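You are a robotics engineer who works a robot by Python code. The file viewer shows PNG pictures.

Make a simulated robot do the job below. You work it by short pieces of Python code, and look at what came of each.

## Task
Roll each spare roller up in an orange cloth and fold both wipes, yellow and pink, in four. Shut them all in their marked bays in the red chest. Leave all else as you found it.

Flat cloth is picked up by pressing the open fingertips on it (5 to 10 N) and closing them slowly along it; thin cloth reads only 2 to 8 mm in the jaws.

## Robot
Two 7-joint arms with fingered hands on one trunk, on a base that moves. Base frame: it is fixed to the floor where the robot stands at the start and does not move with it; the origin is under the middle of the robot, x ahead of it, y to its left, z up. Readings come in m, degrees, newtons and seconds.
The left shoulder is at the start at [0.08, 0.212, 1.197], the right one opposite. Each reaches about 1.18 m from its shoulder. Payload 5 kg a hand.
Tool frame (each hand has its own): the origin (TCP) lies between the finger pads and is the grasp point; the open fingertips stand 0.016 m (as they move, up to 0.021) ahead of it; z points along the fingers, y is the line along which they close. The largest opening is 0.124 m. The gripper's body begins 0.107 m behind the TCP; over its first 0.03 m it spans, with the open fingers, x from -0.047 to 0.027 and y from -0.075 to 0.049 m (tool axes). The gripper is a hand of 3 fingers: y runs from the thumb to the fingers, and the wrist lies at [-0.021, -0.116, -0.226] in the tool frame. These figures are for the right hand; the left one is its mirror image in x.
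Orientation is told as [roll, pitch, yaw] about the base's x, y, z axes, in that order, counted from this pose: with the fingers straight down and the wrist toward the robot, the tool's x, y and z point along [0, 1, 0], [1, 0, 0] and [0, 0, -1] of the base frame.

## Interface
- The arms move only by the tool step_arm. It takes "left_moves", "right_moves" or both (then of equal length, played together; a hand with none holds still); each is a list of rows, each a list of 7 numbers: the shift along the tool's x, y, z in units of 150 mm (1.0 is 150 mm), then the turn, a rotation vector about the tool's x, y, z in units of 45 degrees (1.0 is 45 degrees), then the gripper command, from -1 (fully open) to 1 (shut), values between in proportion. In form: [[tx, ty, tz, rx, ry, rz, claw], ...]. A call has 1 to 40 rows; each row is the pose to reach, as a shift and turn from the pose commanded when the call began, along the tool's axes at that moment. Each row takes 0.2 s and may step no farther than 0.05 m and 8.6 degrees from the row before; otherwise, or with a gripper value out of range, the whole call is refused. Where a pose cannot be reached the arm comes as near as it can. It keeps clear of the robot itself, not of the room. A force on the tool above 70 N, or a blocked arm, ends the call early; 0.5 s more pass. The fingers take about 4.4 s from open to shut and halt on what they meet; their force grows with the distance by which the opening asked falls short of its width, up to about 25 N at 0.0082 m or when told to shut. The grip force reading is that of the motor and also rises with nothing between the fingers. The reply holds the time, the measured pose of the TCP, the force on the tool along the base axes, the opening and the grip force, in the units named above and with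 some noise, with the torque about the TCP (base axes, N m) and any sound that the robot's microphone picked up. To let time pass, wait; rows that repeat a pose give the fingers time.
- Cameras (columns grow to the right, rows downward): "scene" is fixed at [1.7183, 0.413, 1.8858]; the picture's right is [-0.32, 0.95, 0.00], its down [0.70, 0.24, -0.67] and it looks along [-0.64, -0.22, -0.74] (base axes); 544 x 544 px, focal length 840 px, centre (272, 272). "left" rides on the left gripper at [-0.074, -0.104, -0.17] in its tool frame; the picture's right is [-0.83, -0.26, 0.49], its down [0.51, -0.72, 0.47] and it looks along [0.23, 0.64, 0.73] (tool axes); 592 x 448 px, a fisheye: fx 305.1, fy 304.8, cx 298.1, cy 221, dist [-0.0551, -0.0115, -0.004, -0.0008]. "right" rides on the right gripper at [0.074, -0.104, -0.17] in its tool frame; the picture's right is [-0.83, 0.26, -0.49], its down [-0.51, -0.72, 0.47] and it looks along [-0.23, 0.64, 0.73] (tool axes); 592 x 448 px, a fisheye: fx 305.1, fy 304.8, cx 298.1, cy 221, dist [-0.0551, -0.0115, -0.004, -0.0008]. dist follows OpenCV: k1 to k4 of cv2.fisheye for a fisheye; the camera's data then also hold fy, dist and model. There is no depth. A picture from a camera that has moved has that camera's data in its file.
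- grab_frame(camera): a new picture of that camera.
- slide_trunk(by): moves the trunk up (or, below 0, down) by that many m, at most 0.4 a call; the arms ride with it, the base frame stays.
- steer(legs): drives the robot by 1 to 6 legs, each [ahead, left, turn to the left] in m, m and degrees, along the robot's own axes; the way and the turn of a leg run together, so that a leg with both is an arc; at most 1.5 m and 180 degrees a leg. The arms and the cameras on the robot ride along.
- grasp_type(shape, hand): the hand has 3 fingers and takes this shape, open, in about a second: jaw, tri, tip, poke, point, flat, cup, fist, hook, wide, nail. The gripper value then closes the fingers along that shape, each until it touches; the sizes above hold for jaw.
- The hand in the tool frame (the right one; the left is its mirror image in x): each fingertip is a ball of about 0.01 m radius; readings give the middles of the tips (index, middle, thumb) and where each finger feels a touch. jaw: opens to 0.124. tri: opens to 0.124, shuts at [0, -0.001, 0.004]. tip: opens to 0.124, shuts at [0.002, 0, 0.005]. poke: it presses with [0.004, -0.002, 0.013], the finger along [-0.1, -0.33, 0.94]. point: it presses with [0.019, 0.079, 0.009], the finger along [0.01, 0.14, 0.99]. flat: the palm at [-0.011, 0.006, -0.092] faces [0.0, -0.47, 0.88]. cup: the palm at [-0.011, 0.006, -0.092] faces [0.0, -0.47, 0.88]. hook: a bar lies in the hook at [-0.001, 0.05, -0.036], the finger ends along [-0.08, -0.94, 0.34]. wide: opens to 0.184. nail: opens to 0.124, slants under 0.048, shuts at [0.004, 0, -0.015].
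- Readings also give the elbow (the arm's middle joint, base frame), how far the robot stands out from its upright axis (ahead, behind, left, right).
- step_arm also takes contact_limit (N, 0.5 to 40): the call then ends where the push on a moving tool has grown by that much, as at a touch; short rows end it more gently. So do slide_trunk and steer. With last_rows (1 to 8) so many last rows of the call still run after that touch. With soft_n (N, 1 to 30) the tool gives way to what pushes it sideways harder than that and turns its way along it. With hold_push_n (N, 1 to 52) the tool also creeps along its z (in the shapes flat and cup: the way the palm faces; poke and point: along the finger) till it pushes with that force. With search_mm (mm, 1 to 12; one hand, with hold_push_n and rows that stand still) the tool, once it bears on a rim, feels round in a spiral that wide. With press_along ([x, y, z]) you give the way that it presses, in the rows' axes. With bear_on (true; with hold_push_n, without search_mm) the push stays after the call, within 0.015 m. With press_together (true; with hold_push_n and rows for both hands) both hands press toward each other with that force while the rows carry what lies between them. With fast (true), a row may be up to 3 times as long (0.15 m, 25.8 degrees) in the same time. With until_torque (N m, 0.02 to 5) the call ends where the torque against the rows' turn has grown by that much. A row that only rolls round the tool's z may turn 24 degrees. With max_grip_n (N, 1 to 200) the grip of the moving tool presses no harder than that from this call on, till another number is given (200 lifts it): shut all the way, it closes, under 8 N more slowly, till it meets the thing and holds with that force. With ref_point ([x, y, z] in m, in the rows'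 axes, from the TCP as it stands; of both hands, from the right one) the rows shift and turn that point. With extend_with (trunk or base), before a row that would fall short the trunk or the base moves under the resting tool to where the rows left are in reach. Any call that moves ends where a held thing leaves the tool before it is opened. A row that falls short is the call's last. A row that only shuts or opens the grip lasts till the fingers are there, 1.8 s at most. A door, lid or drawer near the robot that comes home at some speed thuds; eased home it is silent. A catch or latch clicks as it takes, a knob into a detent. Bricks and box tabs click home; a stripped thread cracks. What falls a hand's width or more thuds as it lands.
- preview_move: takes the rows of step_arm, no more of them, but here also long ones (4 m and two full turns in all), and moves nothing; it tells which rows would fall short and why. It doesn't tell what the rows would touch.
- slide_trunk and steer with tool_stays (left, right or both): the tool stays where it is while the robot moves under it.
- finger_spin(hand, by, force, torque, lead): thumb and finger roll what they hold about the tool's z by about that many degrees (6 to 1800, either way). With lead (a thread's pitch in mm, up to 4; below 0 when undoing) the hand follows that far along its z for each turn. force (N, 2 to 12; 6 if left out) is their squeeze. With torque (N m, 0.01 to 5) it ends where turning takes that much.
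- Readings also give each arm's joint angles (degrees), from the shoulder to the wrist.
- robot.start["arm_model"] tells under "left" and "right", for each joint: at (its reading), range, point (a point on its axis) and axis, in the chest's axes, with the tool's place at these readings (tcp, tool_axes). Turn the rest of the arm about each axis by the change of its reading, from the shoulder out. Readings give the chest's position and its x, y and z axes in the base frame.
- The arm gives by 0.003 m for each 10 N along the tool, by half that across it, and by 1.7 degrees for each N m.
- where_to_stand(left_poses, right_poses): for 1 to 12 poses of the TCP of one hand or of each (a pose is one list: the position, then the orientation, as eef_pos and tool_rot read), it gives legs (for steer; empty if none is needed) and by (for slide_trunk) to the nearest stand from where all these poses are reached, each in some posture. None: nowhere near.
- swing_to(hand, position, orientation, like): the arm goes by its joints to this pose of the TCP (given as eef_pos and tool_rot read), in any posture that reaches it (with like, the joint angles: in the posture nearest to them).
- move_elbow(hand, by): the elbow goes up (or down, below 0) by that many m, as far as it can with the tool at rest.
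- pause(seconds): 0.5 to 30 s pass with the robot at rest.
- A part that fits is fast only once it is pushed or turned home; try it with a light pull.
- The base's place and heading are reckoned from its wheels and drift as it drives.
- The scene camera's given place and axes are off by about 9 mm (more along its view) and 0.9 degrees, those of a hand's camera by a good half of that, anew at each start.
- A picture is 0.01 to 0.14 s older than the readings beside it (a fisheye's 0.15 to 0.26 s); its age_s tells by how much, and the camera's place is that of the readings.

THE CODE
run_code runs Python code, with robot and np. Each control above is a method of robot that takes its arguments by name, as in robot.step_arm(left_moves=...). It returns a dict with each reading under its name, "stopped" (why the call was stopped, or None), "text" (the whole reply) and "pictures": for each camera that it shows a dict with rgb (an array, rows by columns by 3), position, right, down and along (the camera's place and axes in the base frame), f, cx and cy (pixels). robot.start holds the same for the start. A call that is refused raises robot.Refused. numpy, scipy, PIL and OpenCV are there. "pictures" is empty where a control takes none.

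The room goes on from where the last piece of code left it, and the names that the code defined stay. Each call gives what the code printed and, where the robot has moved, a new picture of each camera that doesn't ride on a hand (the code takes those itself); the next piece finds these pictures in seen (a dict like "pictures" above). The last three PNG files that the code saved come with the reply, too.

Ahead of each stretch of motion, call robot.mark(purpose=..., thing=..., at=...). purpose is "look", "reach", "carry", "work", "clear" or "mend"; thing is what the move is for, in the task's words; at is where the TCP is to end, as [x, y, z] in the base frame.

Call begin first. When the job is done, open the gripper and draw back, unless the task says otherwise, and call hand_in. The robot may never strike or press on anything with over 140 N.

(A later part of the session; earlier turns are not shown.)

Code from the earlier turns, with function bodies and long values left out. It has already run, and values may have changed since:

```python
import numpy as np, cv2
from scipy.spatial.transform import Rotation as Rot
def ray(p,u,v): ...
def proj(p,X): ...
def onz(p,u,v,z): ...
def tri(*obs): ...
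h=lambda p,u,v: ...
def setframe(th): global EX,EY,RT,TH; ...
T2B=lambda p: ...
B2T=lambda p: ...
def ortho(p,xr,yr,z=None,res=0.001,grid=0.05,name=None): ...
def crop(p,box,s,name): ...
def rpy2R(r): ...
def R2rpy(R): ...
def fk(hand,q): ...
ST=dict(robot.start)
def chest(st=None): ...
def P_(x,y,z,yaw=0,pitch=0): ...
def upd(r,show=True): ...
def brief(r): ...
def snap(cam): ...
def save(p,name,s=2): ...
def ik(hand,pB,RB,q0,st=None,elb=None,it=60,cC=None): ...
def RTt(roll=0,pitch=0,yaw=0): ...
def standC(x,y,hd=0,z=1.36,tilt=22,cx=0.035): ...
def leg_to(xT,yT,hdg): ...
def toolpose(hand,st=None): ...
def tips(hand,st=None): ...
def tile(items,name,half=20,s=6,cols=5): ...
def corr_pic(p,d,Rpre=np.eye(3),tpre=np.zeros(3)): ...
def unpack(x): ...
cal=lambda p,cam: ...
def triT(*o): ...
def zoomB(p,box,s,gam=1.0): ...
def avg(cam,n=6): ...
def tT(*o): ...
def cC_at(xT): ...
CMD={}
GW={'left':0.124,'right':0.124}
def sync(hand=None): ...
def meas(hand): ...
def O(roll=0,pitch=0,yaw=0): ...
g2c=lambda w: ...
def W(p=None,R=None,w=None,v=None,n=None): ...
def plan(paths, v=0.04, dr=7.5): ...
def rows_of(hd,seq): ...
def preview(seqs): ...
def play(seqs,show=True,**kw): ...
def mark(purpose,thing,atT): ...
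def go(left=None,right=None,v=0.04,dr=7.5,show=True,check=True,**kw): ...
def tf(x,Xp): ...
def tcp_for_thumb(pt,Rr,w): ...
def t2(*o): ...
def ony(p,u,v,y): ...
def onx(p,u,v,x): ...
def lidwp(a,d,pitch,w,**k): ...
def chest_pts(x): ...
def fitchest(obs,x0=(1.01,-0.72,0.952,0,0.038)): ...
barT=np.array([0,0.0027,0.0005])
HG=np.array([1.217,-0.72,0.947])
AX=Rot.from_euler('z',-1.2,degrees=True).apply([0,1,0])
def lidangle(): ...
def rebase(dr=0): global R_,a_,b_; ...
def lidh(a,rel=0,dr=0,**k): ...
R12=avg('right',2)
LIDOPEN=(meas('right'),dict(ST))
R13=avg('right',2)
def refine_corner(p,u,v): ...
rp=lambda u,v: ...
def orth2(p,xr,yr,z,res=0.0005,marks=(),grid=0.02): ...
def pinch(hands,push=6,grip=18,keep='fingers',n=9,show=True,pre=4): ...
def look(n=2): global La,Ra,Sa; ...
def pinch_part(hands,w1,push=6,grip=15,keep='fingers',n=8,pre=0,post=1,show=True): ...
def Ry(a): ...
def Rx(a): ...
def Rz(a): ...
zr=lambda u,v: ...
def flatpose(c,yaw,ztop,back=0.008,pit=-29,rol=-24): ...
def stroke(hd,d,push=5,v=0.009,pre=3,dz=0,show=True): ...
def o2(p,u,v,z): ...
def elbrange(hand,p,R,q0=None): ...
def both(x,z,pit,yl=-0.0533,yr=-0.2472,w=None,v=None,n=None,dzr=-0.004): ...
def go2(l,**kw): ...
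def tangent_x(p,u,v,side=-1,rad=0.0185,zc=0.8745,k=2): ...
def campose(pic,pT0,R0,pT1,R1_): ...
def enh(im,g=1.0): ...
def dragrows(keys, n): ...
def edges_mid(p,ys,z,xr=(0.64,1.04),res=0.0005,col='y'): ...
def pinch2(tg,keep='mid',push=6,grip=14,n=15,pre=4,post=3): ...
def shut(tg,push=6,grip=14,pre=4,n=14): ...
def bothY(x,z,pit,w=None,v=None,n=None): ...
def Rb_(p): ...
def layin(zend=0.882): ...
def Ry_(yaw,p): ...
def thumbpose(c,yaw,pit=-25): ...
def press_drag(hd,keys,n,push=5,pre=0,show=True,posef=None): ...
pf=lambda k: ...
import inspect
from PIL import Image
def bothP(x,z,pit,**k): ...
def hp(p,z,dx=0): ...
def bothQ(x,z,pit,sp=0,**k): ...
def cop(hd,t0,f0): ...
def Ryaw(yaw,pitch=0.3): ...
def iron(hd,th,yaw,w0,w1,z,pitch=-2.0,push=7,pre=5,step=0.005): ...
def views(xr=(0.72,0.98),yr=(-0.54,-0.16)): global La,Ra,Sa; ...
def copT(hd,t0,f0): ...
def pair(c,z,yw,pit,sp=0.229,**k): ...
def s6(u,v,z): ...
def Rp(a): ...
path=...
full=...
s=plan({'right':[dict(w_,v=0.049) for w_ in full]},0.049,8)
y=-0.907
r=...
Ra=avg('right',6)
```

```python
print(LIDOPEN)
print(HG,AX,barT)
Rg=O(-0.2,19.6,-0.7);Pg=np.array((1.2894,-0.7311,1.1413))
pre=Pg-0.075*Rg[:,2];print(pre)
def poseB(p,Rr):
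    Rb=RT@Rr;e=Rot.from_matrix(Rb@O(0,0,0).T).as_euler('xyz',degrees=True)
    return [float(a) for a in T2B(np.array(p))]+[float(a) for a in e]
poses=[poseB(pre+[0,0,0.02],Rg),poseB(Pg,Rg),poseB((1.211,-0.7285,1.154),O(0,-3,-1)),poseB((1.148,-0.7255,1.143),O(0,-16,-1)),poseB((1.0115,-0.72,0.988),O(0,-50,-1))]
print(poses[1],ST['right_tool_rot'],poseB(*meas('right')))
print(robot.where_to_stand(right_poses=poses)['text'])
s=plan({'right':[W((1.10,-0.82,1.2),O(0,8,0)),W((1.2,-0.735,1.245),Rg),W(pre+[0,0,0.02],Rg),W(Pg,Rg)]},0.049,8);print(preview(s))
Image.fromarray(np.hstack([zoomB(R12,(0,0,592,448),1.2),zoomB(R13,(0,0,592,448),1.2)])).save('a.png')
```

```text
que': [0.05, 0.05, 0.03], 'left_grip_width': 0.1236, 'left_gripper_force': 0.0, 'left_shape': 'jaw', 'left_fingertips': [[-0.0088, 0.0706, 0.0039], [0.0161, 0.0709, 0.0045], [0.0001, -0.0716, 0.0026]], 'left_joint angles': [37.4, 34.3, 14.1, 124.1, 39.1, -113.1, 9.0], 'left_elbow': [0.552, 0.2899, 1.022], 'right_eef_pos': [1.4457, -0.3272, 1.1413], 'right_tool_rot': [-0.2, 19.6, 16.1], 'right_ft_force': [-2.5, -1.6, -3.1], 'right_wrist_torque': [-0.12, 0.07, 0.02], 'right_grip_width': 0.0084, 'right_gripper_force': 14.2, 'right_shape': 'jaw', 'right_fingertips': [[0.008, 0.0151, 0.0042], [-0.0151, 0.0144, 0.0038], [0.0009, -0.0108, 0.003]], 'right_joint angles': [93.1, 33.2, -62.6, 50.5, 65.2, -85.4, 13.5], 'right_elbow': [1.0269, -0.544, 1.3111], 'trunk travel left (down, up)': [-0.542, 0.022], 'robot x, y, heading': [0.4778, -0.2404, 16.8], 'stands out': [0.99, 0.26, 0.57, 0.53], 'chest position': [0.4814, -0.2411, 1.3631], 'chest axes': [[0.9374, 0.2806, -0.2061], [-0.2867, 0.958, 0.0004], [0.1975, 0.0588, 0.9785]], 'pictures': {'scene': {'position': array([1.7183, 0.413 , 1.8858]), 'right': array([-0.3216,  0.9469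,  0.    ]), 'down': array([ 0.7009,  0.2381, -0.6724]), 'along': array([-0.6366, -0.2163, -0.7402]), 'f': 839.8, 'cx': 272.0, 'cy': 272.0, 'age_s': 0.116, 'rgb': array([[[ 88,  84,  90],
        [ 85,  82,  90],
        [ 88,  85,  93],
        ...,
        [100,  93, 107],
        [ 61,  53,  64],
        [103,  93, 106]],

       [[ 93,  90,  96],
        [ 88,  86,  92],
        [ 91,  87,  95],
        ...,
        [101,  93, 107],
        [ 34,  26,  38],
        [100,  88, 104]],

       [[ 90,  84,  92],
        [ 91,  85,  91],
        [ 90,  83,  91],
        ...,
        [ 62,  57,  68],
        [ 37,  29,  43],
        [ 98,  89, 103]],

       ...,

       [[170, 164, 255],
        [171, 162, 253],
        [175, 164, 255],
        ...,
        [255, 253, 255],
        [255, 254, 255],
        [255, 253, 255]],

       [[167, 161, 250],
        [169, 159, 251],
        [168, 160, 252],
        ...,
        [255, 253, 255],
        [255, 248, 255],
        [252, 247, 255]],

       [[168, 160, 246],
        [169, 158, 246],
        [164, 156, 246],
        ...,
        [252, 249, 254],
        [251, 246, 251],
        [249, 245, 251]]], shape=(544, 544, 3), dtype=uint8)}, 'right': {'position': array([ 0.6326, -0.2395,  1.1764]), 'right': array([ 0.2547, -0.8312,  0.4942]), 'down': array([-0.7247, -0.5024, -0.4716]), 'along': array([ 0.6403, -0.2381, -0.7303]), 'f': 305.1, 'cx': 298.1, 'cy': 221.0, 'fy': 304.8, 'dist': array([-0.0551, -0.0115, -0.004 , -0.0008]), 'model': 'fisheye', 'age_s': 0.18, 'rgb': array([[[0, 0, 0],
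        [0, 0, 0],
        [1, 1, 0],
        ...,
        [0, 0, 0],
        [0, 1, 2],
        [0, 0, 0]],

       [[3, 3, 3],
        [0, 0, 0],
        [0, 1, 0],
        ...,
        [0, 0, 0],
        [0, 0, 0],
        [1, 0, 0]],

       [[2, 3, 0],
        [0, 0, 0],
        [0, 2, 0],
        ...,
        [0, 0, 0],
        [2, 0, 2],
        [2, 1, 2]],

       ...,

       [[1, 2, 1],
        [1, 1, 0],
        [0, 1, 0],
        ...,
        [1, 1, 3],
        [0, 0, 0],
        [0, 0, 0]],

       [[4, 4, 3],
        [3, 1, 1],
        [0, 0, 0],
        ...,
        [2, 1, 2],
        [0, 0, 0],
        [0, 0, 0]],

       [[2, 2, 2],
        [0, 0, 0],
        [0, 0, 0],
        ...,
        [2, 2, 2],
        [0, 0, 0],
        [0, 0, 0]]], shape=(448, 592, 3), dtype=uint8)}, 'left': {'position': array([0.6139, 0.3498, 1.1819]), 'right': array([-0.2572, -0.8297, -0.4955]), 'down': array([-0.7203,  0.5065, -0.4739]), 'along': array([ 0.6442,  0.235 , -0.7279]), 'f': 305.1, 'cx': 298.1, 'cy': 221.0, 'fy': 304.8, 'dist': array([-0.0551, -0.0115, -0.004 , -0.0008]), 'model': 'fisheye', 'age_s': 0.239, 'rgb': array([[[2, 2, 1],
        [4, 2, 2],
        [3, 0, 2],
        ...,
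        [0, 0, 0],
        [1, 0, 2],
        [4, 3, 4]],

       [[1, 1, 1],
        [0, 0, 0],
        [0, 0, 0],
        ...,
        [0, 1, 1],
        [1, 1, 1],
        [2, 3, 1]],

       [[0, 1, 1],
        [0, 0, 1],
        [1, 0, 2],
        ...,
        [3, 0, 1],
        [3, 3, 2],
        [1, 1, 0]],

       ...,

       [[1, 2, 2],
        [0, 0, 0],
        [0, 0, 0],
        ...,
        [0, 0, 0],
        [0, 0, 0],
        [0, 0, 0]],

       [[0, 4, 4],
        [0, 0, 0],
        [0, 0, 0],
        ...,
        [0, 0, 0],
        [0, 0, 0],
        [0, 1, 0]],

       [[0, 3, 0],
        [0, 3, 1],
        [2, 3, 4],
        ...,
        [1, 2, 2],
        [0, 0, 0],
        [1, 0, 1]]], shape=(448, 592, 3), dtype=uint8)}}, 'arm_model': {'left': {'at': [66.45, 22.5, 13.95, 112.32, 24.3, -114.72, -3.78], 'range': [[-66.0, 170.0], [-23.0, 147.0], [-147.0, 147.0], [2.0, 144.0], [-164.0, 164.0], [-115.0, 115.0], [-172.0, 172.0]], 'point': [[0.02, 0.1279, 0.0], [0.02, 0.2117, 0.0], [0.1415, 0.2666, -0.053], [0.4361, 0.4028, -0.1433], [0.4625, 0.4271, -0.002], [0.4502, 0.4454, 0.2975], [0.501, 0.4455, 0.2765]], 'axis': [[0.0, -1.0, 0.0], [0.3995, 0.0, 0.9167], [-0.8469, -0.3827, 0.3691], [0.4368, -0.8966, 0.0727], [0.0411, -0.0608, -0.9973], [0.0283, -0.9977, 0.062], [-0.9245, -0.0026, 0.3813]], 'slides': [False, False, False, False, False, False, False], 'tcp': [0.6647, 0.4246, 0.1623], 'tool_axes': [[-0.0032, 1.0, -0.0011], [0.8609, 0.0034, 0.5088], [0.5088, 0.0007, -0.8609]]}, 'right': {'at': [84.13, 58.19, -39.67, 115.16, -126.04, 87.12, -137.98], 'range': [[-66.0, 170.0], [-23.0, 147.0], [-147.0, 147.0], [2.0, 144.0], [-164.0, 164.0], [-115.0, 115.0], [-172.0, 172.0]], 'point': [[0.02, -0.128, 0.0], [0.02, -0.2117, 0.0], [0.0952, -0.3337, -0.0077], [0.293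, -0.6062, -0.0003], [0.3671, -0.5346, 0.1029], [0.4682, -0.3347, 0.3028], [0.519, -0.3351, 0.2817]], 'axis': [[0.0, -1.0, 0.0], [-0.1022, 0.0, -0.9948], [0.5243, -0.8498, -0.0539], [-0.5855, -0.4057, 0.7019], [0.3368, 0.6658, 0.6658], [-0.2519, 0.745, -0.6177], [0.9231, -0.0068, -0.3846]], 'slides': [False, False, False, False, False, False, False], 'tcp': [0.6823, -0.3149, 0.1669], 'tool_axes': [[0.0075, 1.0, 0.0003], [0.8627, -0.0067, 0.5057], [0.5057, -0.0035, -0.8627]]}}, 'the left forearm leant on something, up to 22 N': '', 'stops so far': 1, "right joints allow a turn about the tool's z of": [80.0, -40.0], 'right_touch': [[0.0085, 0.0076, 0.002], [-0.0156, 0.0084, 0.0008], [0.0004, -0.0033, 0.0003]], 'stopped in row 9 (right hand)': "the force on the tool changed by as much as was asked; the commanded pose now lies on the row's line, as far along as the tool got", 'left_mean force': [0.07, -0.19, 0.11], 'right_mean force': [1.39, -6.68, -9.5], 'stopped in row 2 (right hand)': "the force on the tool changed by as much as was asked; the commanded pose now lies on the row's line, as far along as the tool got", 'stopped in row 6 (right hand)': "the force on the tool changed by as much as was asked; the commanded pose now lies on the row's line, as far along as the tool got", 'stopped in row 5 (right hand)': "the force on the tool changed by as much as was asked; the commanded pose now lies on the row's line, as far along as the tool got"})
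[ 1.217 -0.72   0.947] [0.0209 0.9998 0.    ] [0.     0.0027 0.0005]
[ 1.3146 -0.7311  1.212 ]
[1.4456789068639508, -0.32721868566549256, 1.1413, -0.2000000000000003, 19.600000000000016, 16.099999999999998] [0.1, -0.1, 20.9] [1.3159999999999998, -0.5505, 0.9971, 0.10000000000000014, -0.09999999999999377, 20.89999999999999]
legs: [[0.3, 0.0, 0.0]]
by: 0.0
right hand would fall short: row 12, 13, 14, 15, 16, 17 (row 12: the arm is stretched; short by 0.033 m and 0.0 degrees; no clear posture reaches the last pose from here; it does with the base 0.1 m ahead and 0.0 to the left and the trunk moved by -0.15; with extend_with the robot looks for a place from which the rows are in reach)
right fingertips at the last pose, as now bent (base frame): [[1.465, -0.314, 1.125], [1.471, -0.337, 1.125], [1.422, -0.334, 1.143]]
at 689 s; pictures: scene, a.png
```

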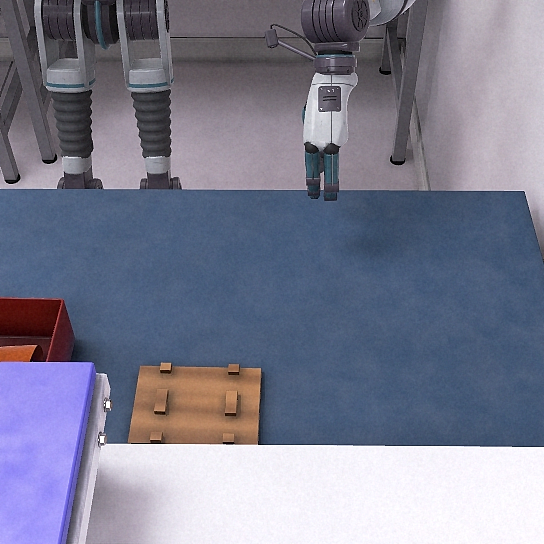

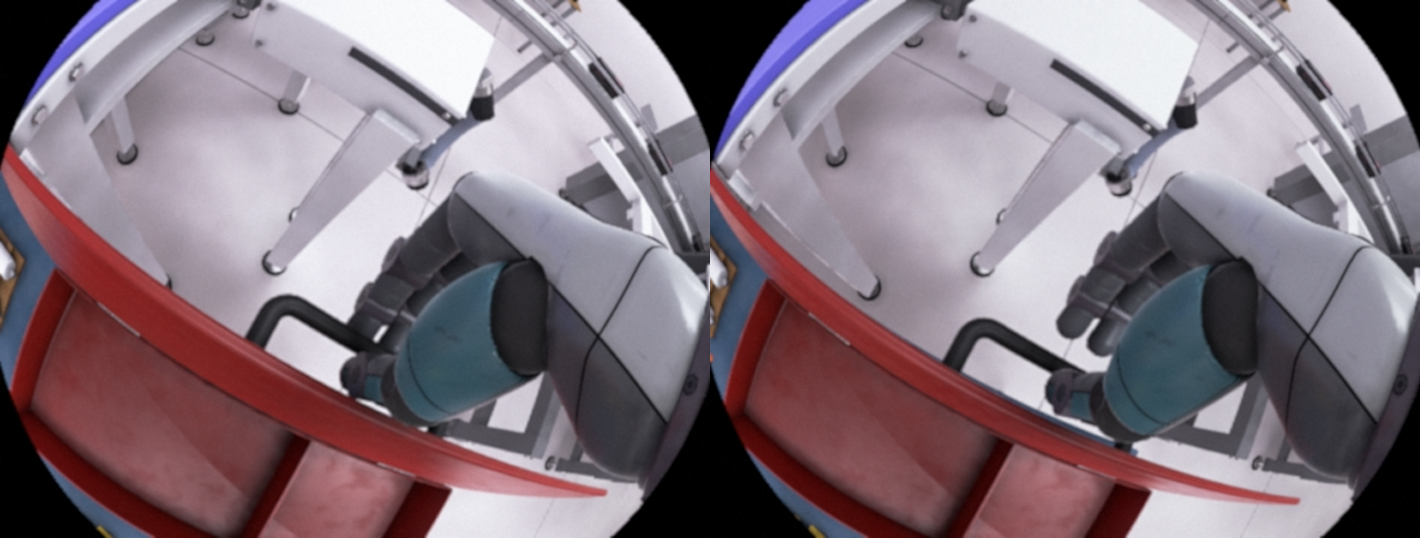

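```python
def tool_from_cam(p):
    C=np.array([[-0.83,0.26,-0.49],[-0.51,-0.72,0.47],[-0.23,0.64,0.73]]).T
    Cw=np.array([p['right'],p['down'],p['along']]).T
    U,_,Vt=np.linalg.svd(Cw@C.T);Rb=U@Vt
    return B2T(np.array(p['position'])-Rb@np.array([0.074,-0.104,-0.17])),np.round(Rot.from_matrix(RT.T@Rb@O(0,0,0).T).as_euler('xyz',degrees=True),1)
print(tool_from_cam(R12),tool_from_cam(R13),tool_from_cam(Ra),meas('right')[0])
d=np.array([0.14,0,0])
wp=[W((1.085,-0.87,1.10),O(0,5,0)),W((1.13,-0.76,1.225),O(0,15,-0.7)),W(pre-d+[0,0,0.012],Rg),W(Pg-d,Rg),W(np.array((1.254,-0.730,1.1515))-d,O(0,8,-1)),W(np.array((1.211,-0.7285,1.154))-d,O(0,-3,-1)),W(np.array((1.148,-0.7255,1.143))-d,O(0,-16,-1)),W(np.array((1.06,-0.723,1.09))-d,O(0,-30,-1)),W(np.array((1.0115,-0.72,0.988))-d,O(0,-48,-1))]
s=plan({'right':wp},0.049,8);print(len(s['right']),preview(s))
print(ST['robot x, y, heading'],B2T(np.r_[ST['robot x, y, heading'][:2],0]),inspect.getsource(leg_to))
```

```text
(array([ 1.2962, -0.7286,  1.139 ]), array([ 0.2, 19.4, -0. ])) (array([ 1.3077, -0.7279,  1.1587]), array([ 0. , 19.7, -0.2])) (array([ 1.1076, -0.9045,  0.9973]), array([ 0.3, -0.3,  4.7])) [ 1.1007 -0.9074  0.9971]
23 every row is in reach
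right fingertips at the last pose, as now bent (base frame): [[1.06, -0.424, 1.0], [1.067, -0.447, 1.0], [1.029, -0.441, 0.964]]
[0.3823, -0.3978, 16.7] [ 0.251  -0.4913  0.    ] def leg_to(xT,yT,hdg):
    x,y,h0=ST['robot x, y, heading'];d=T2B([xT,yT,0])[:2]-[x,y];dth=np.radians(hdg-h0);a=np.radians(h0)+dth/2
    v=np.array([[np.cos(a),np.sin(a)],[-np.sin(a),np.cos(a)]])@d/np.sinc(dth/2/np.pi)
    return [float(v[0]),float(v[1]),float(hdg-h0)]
at 689 s; pictures: scene
```

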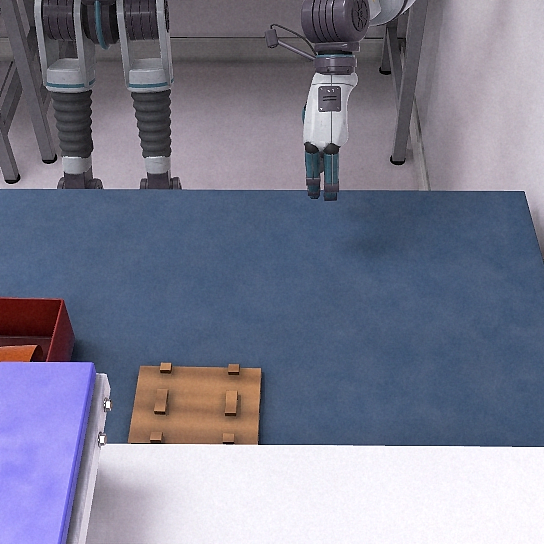

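```python
mark('reach','red chest lid',Pg)
r=go(right=[W((1.095,-0.865,1.10),O(0,5,1),w=0.026,v=0.035),W((1.135,-0.765,1.215),O(0,15,-0.7),w=0.024,v=0.035),W((1.172,-0.731,1.238),Rg,w=0.024,v=0.02)])
if r:
    Rb0=avg('right',4);save(Rb0,'a.png')
    print(t2((Ra,1105,293),(Rb0,0,0))[1] if False else '')
```

```text
t=692.8 stopped=None
 left: T[ 0.7556 -0.0493  0.9627] rpyT[ 0.3  0.1 -0.1] F_T[ 0.2 -0.3  0.7] w=0.0399 gf=0.0 elbT[0.24  0.159 1.171] q=[-9.2, 66.2, 11.3, 127.1, 45.7, -62.6, 33.4]
 right: T[ 1.1728 -0.7311  1.2344] rpyT[-0.4 19.5 -1. ] F_T[0.8 0.6 0.3] w=0.0237 gf=0.1 elbT[ 0.715 -0.871  1.445] q=[114.3, 24.4, -99.8, 45.5, 94.4, -78.2, 21.7]
  | right joints allow a turn about the tool's z of: [60.0, -40.0]
  | stops so far: 2
   right meas-cmd mm [ 0.8 -0.1 -3.6] deg 0.3 rows 11
at 693 s; pictures: scene, a.png
```

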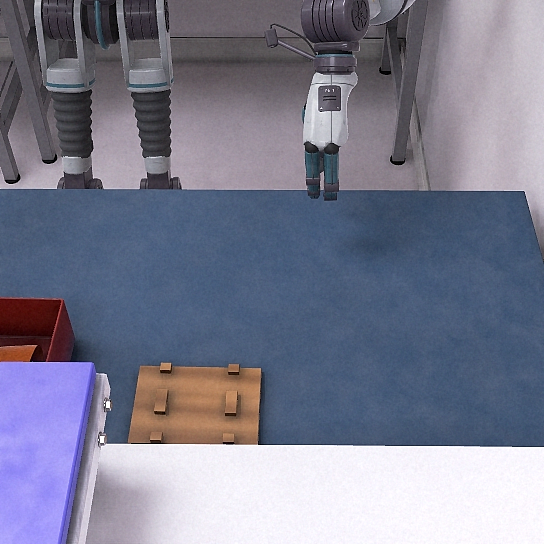

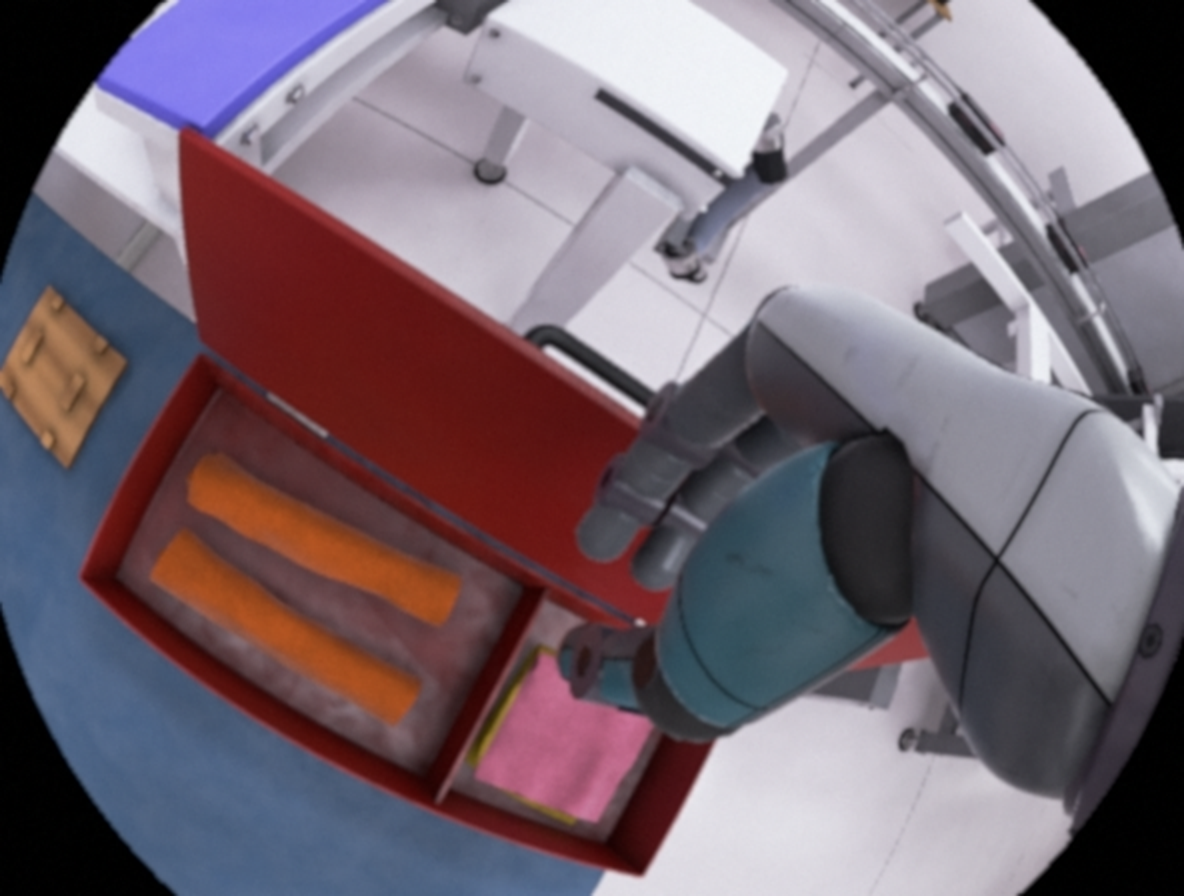

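```python
r=upd(robot.steer(legs=[[0.14,0.0,0.0]]));sync()
Rb1=avg('right',2);Rb1=avg('right',6);save(Rb1,'a.png');print(B2T(np.r_[ST['robot x, y, heading'][:2],0]),ST['robot x, y, heading'])
```

```text
t=694.8 stopped=None
 left: T[ 0.8944 -0.0476  0.9629] rpyT[0.3 0.1 0.1] F_T[-0.1 -0.3  1. ] w=0.0399 gf=0.0 elbT[0.377 0.16  1.171] q=[-9.2, 66.2, 11.3, 127.1, 45.8, -62.6, 33.4]
 right: T[ 1.3142 -0.7271  1.2349] rpyT[-0.4 19.5 -0.7] F_T[0.8 0.7 0.8] w=0.0237 gf=0.0 elbT[ 0.856 -0.869  1.446] q=[114.3, 24.4, -99.7, 45.5, 94.4, -78.2, 21.7]
  | stops so far: 2
[ 0.3832 -0.4926  0.    ] [0.5092, -0.3608, 17.1]
at 695 s; pictures: scene, a.png
```

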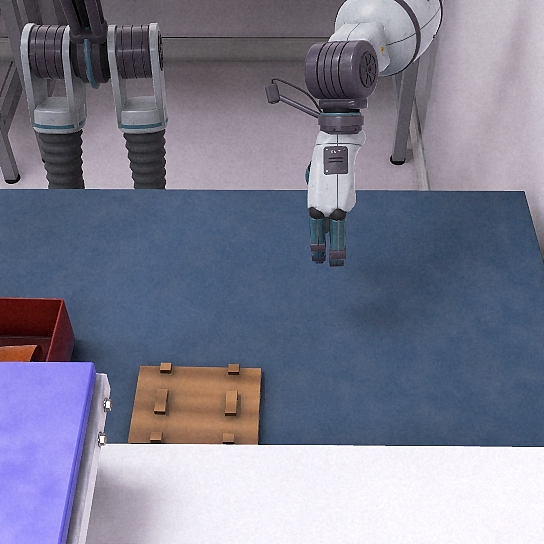

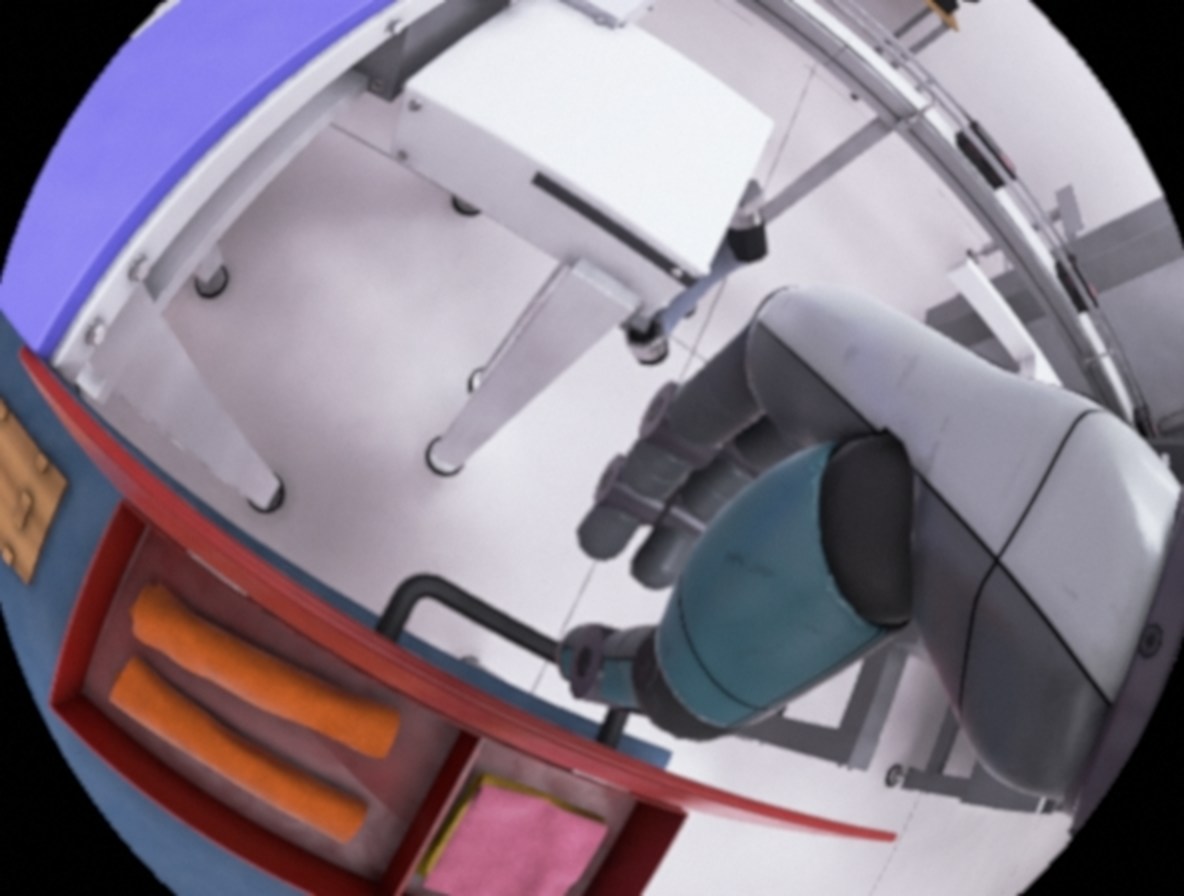

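```python
bar0=Pg+Rg@barT;print(bar0)
def ov(p,name,box,s=4):
    im=zoomB(p,box,s).copy()
    for t in np.arange(-0.08,0.081,0.01):
        u,v=proj(p,T2B(bar0+AX*t)[None])[0];cv2.circle(im,(int((u+0.5-box[0])*s),int((v+0.5-box[1])*s)),3,(0,255,0) if abs(t)>1e-6 else (255,255,0),-1)
    return im
Image.fromarray(ov(Rb1,'a',(160,240,360,400),6)).save('a.png')
Image.fromarray(ov(Rb0,'a',(220,130,380,240),6)).save('b.png')
Image.fromarray(np.vstack([ov(R12,'a',(180,220,400,380),4),ov(R13,'a',(180,220,400,380),4)])).save('c.png')
```

```text
[ 1.2918 -0.7311  1.1399]
at 695 s; pictures: a.png, b.png, c.png
```

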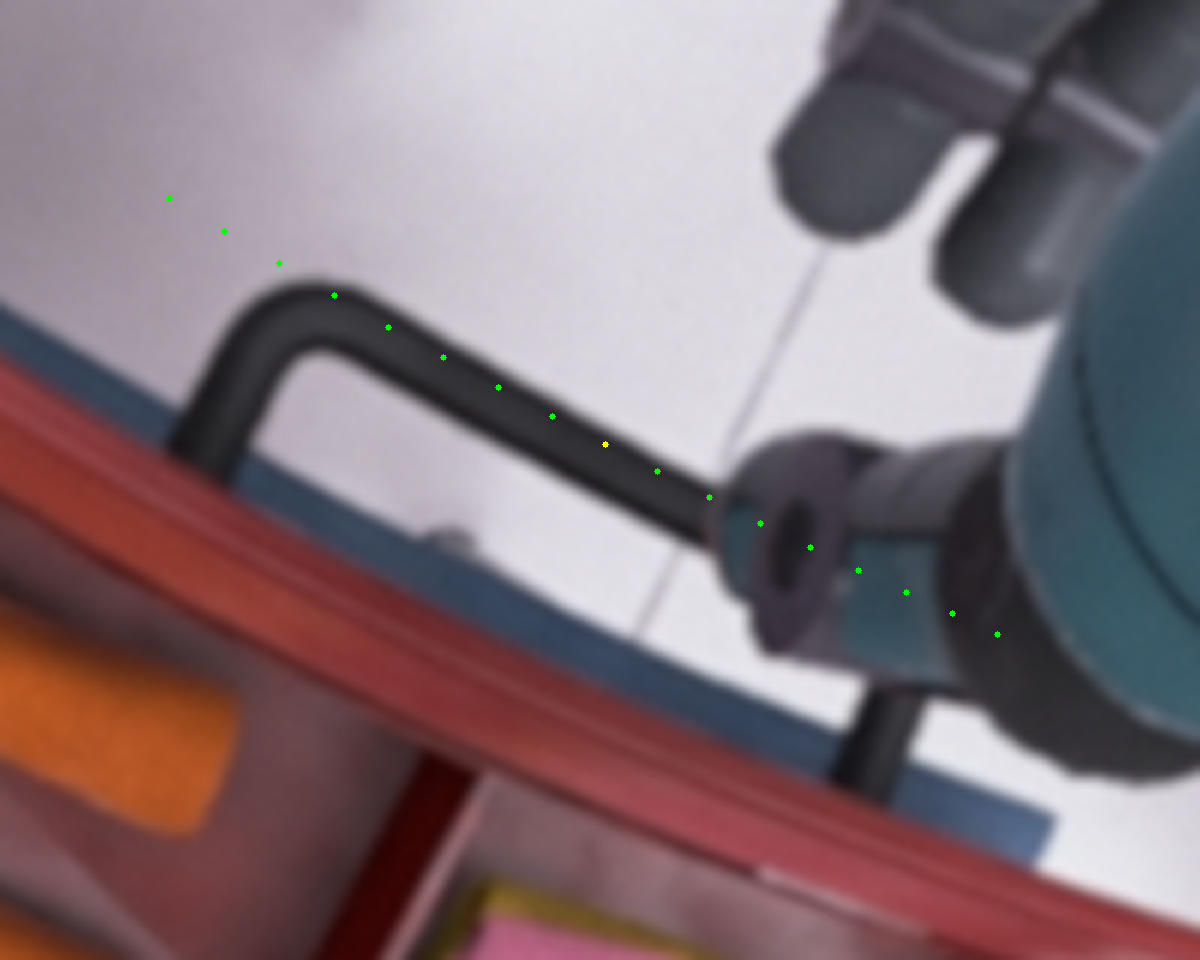

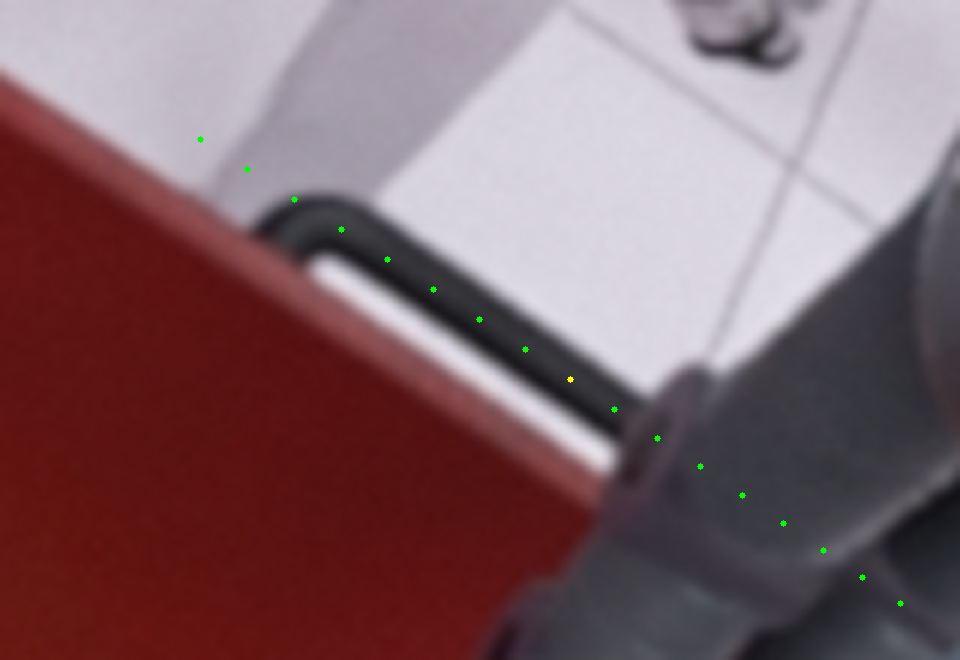

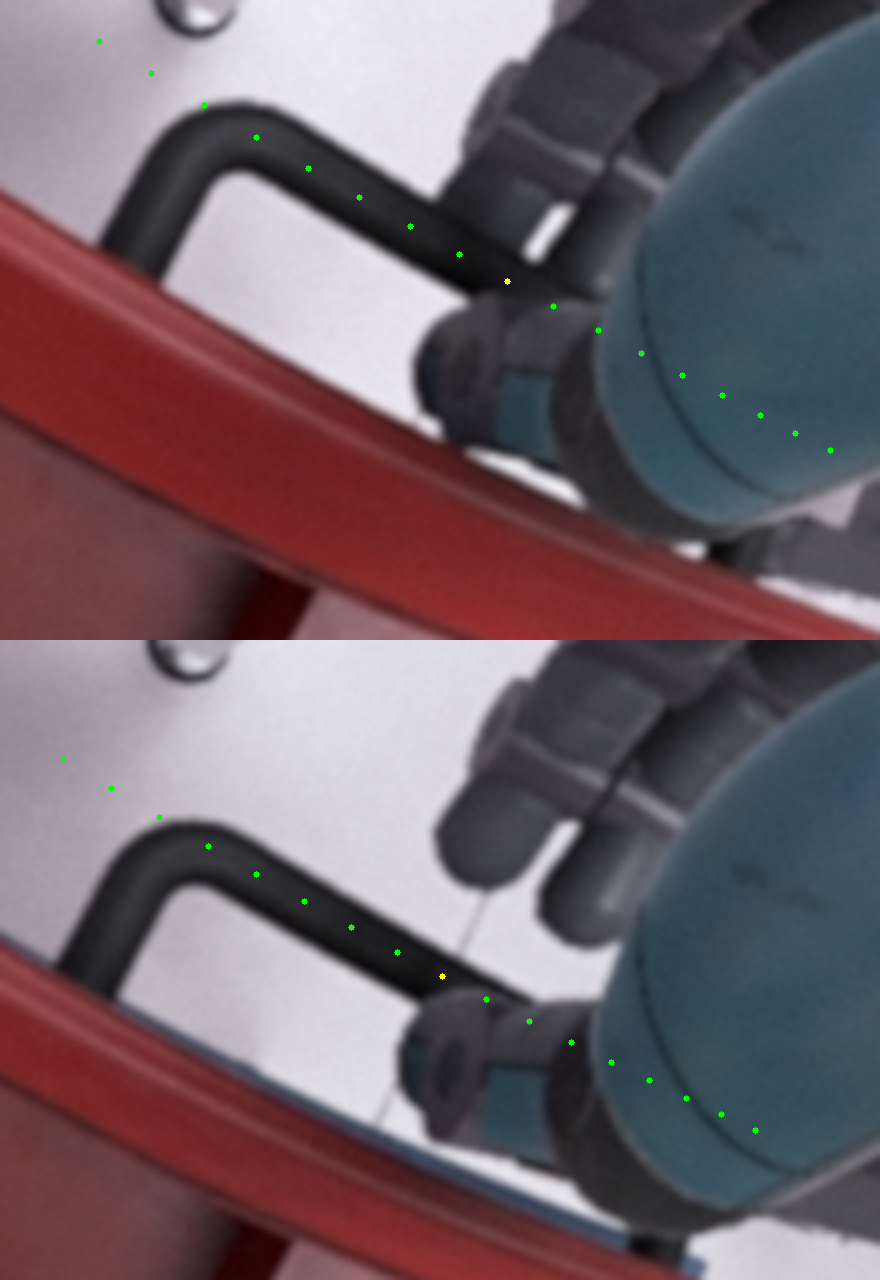

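```python
bar=bar0+np.array([-0.0015,0.002,0]);Rg=O(-0.3,19.6,-0.8)
Pin=bar+Rg[:,1]*0.0028-Rg[:,2]*0.0005
r=go(right=[W(Pin-Rg[:,2]*0.06,Rg,w=0.022,v=0.018),W(Pin-Rg[:,2]*0.022,Rg,v=0.012)])
Rb2=avg('right',2);Rb2=avg('right',6)
bar0=bar.copy()
Image.fromarray(ov(Rb2,'a',(180,220,400,380),5)).save('a.png')
p_,R_=meas('right');print(R_.T@(bar-p_))
```

```text
t=697.1 stopped=None
 left: T[ 0.8943 -0.0475  0.9626] rpyT[0.3 0.1 0.1] F_T[-0.3 -0.3  0.7] w=0.0399 gf=0.1 elbT[0.377 0.16  1.171] q=[-9.2, 66.1, 11.2, 127.0, 45.7, -62.5, 33.4]
 right: T[ 1.2996 -0.73    1.1601] rpyT[-0.4 19.5 -0.7] F_T[0.7 0.7 0.4] w=0.0228 gf=0.1 elbT[ 0.849 -0.9    1.415] q=[110.6, 28.3, -101.2, 53.5, 92.2, -73.1, 26.2]
  | right joints allow a turn about the tool's z of: [70.0, -50.0]
  | stops so far: 2
   right meas-cmd mm [-0.9 -0.8 -0.1] deg 0.2 rows 6
[ 0.0009 -0.002   0.0221]
at 697 s; pictures: scene, a.png
```

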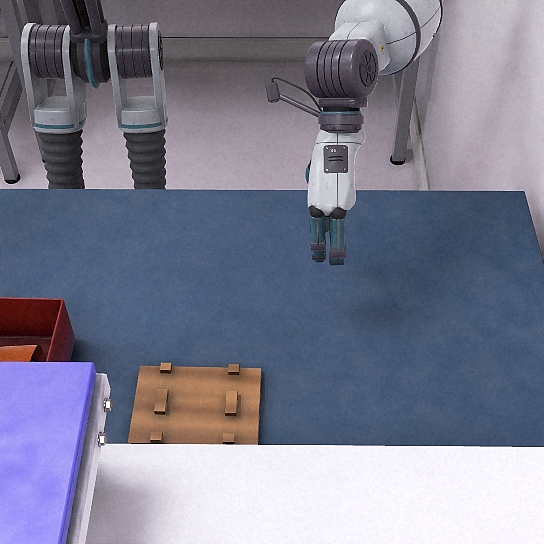

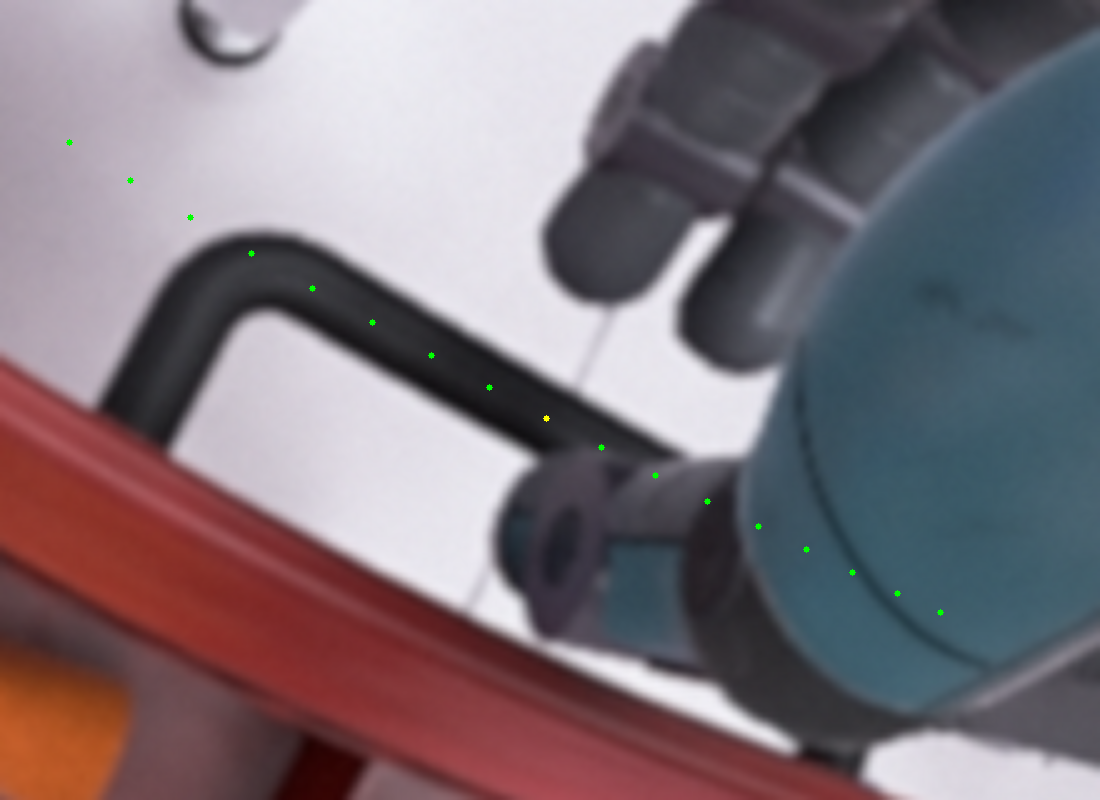

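```python
r=go(right=[W(Pin+Rg[:,1]*0.0008+Rg[:,2]*0.0005,Rg,v=0.005)],contact_limit=5)
print(ST.get('right_touch') if 'right_touch' in r else 'no touch')
if not r['stopped']:
    f0=np.array(ST['right_ft_force'])
    p=CMD['right'][0]
    seq=[(p-Rg[:,1]*0.004*min(1,(i+1)/3),Rg,0.0) for i in range(6)]
    r=play({'right':seq},True,max_grip_n=15)
    print(r.get('right_touch'),RT.T@(np.array(ST['right_ft_force'])-f0))
Rb3=avg('right',3);Image.fromarray(ov(Rb3,'a',(180,220,400,380),5)).save('a.png')
```

```text
t=698.5 stopped=None
 left: T[ 0.8941 -0.0476  0.9624] rpyT[0.3 0.1 0.1] F_T[-0.1 -0.4  0.6] w=0.0399 gf=0.1 elbT[0.377 0.159 1.171] q=[-9.2, 66.1, 11.2, 127.0, 45.7, -62.5, 33.4]
 right: T[ 1.2931 -0.7305  1.1397] rpyT[-0.4 19.8 -0.8] F_T[2.4 0.5 1. ] w=0.0237 gf=0.1 elbT[ 0.847 -0.907  1.405] q=[109.4, 29.3, -101.1, 55.4, 91.3, -72.1, 27.5]
  | right_touch: [-, -, [0.001, -0.0468, -0.0244]]
  | right joints allow a turn about the tool's z of: [80.0, -50.0]
  | stops so far: 2
   right meas-cmd mm [-0.5 -1.4  1. ] deg 0.2 rows 5
[None, None, [0.001, -0.0468, -0.0244]]
t=700.1 stopped=None
 left: T[ 0.8941 -0.0476  0.9626] rpyT[0.3 0.1 0.1] F_T[-0.2 -0.1  0.6] w=0.0399 gf=0.1 elbT[0.377 0.159 1.171] q=[-9.2, 66.1, 11.2, 127.0, 45.7, -62.5, 33.4]
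 right: T[ 1.2889 -0.7301  1.14  ] rpyT[-0.4 19.5 -0.8] F_T[-0.3  0.7  0.2] w=0.0066 gf=15.1 elbT[ 0.843 -0.913  1.406] q=[109.6, 30.1, -101.2, 57.1, 90.8, -72.0, 28.4]
  | left_mean force: [-0.02, -0.24, 0.64]
  | right_mean force: [1.44, 0.89, 0.11]
  | right_touch: [[0.008, -0.0003, 0.0017], [-0.015, 0.0006, 0.0012], [0.0003, -0.0113, 0.0007]]
  | right joints allow a turn about the tool's z of: [80.0, -60.0]
  | stops so far: 2
   right meas-cmd mm [-1.  -1.  -0.1] deg 0.1 rows 6
[[0.008, -0.0003, 0.0017], [-0.015, 0.0006, 0.0012], [0.0003, -0.0113, 0.0007]] [-2.6624  0.1771 -0.8   ]
at 700 s; pictures: scene, a.png
```

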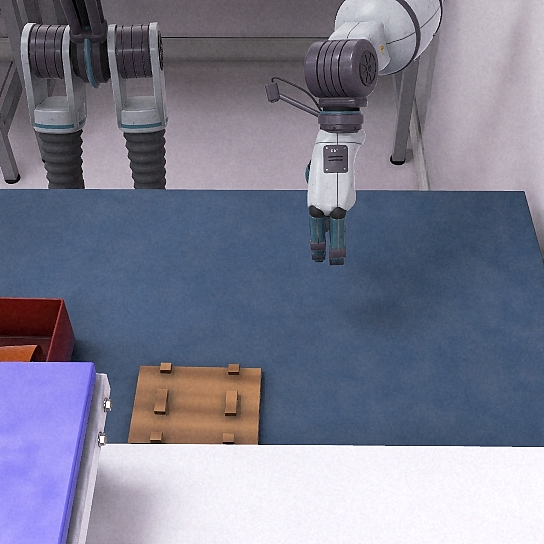

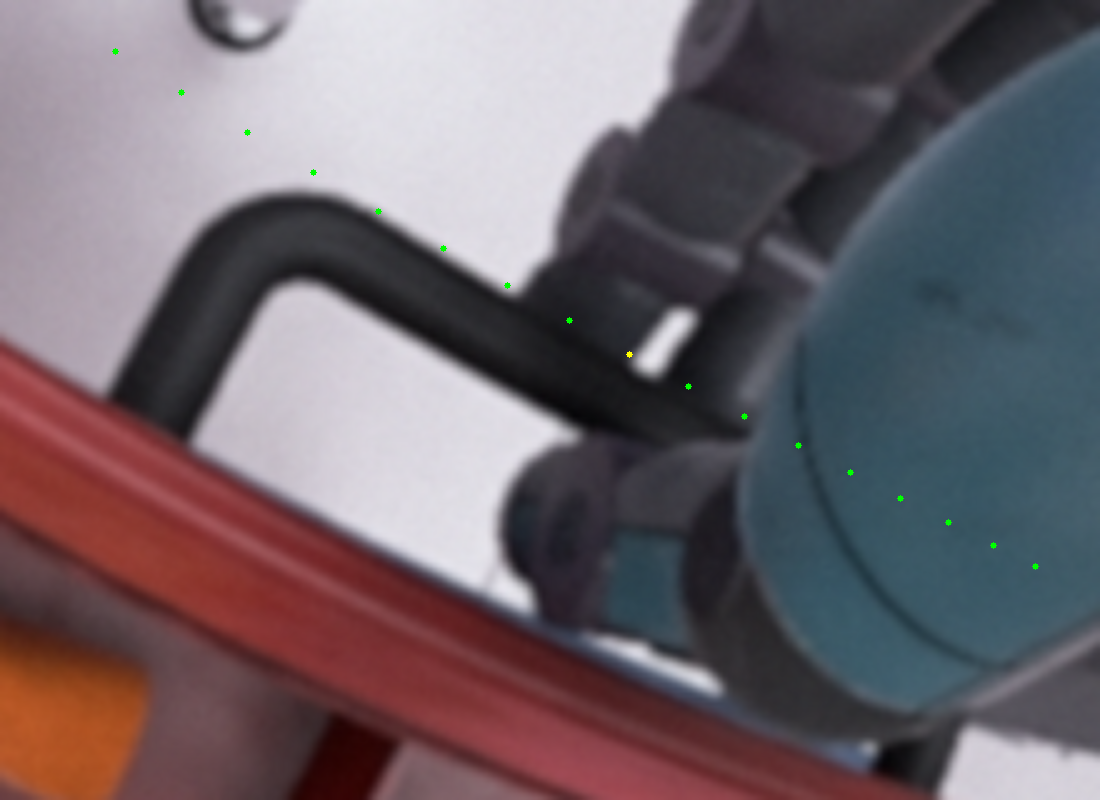

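```python
HG=np.array([1.2155,-0.718,0.947]);barT=np.array([0,-0.0056,0.001])
sync('right');rebase();print(a_,np.linalg.norm((b_-HG)[[0,2]]))
F0=np.array([0.7,0.6,0.4])
def lidrep():
    a=lidangle();pm,Rm=meas('right');t=ST['right_touch'];bt=np.array([0,(np.mean([t[0][1],t[1][1]])+t[2][1])/2,np.mean([x[2] for x in t])]) if all(t) else None
    F=RT.T@np.array(ST['right_ft_force'])-F0;u=np.array([-np.cos(np.radians(a+11.9)),0,np.sin(np.radians(a+11.9))]);tg=np.array([u[2],0,-u[0]])
    print('lid',round(a,1),'r',round(np.linalg.norm((pm+Rm@barT-HG)[[0,2]]),4),'F rad,tang,y',np.round([F@u,F@tg,F[1]],1),'bar',bt)
def lidw(a,pitch,dr=0,**k):
    p0=np.degrees(np.arctan2(-R_[0,2],-R_[2,2]));return lidh(a,(a-a_)-(pitch-p0),dr,**k)
mark('work','red chest lid',(1.015,-0.72,0.992))
ws=[lidw(90,9,v=0.012),lidw(80,0,v=0.016),lidw(70,-8,v=0.016),lidw(60,-15,v=0.014)]
for w_ in ws: print(np.round(w_['p'],4),np.round(Rot.from_matrix(w_['R']@O(0,0,0).T).as_euler('xyz',degrees=True),1))
r=go(right=ws,max_grip_n=15);lidrep()
Rb4=avg('right',2);save(Rb4,'a.png')
```

```text
97.36489997611586 0.20543011863786054
[ 1.2636 -0.7296  1.1482] [-0.5  9.  -0.8]
[ 1.2279 -0.7288  1.1534] [-0.5 -0.  -0.8]
[ 1.192  -0.7281  1.1523] [-0.6 -8.  -0.8]
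[ 1.1568 -0.7273  1.1448] [ -0.6 -15.   -0.8]
t=702.7 stopped=None
 left: T[ 0.8946 -0.0472  0.9628] rpyT[0.3 0.  0.1] F_T[ 0.1 -0.2  0.6] w=0.0399 gf=0.1 elbT[0.377 0.159 1.171] q=[-9.2, 66.1, 11.2, 127.0, 45.7, -62.5, 33.4]
 right: T[ 1.1567 -0.7253  1.1454] rpyT[ -0.2 -15.1  -1.1] F_T[-0.9  3.6 -4.6] w=0.0042 gf=15.2 elbT[ 0.708 -1.081  1.402] q=[112.7, 56.0, -106.4, 112.2, 41.7, -58.2, 75.7]
  | right_touch: [[0.0084, -0.0002, 0.0022], [-0.0153, -0.001, 0.0005], [0.0001, -0.0124, 0.0009]]
  | right joints allow a turn about the tool's z of: [120.0, -220.0]
  | stops so far: 2
   right meas-cmd mm [-0.1  2.   0.6] deg 0.5 rows 10
lid 60.0 r 0.2061 F rad,tang,y [-4.3 -3.1  3. ] bar [ 0.     -0.0065  0.0012]
at 703 s; pictures: scene, a.png
```

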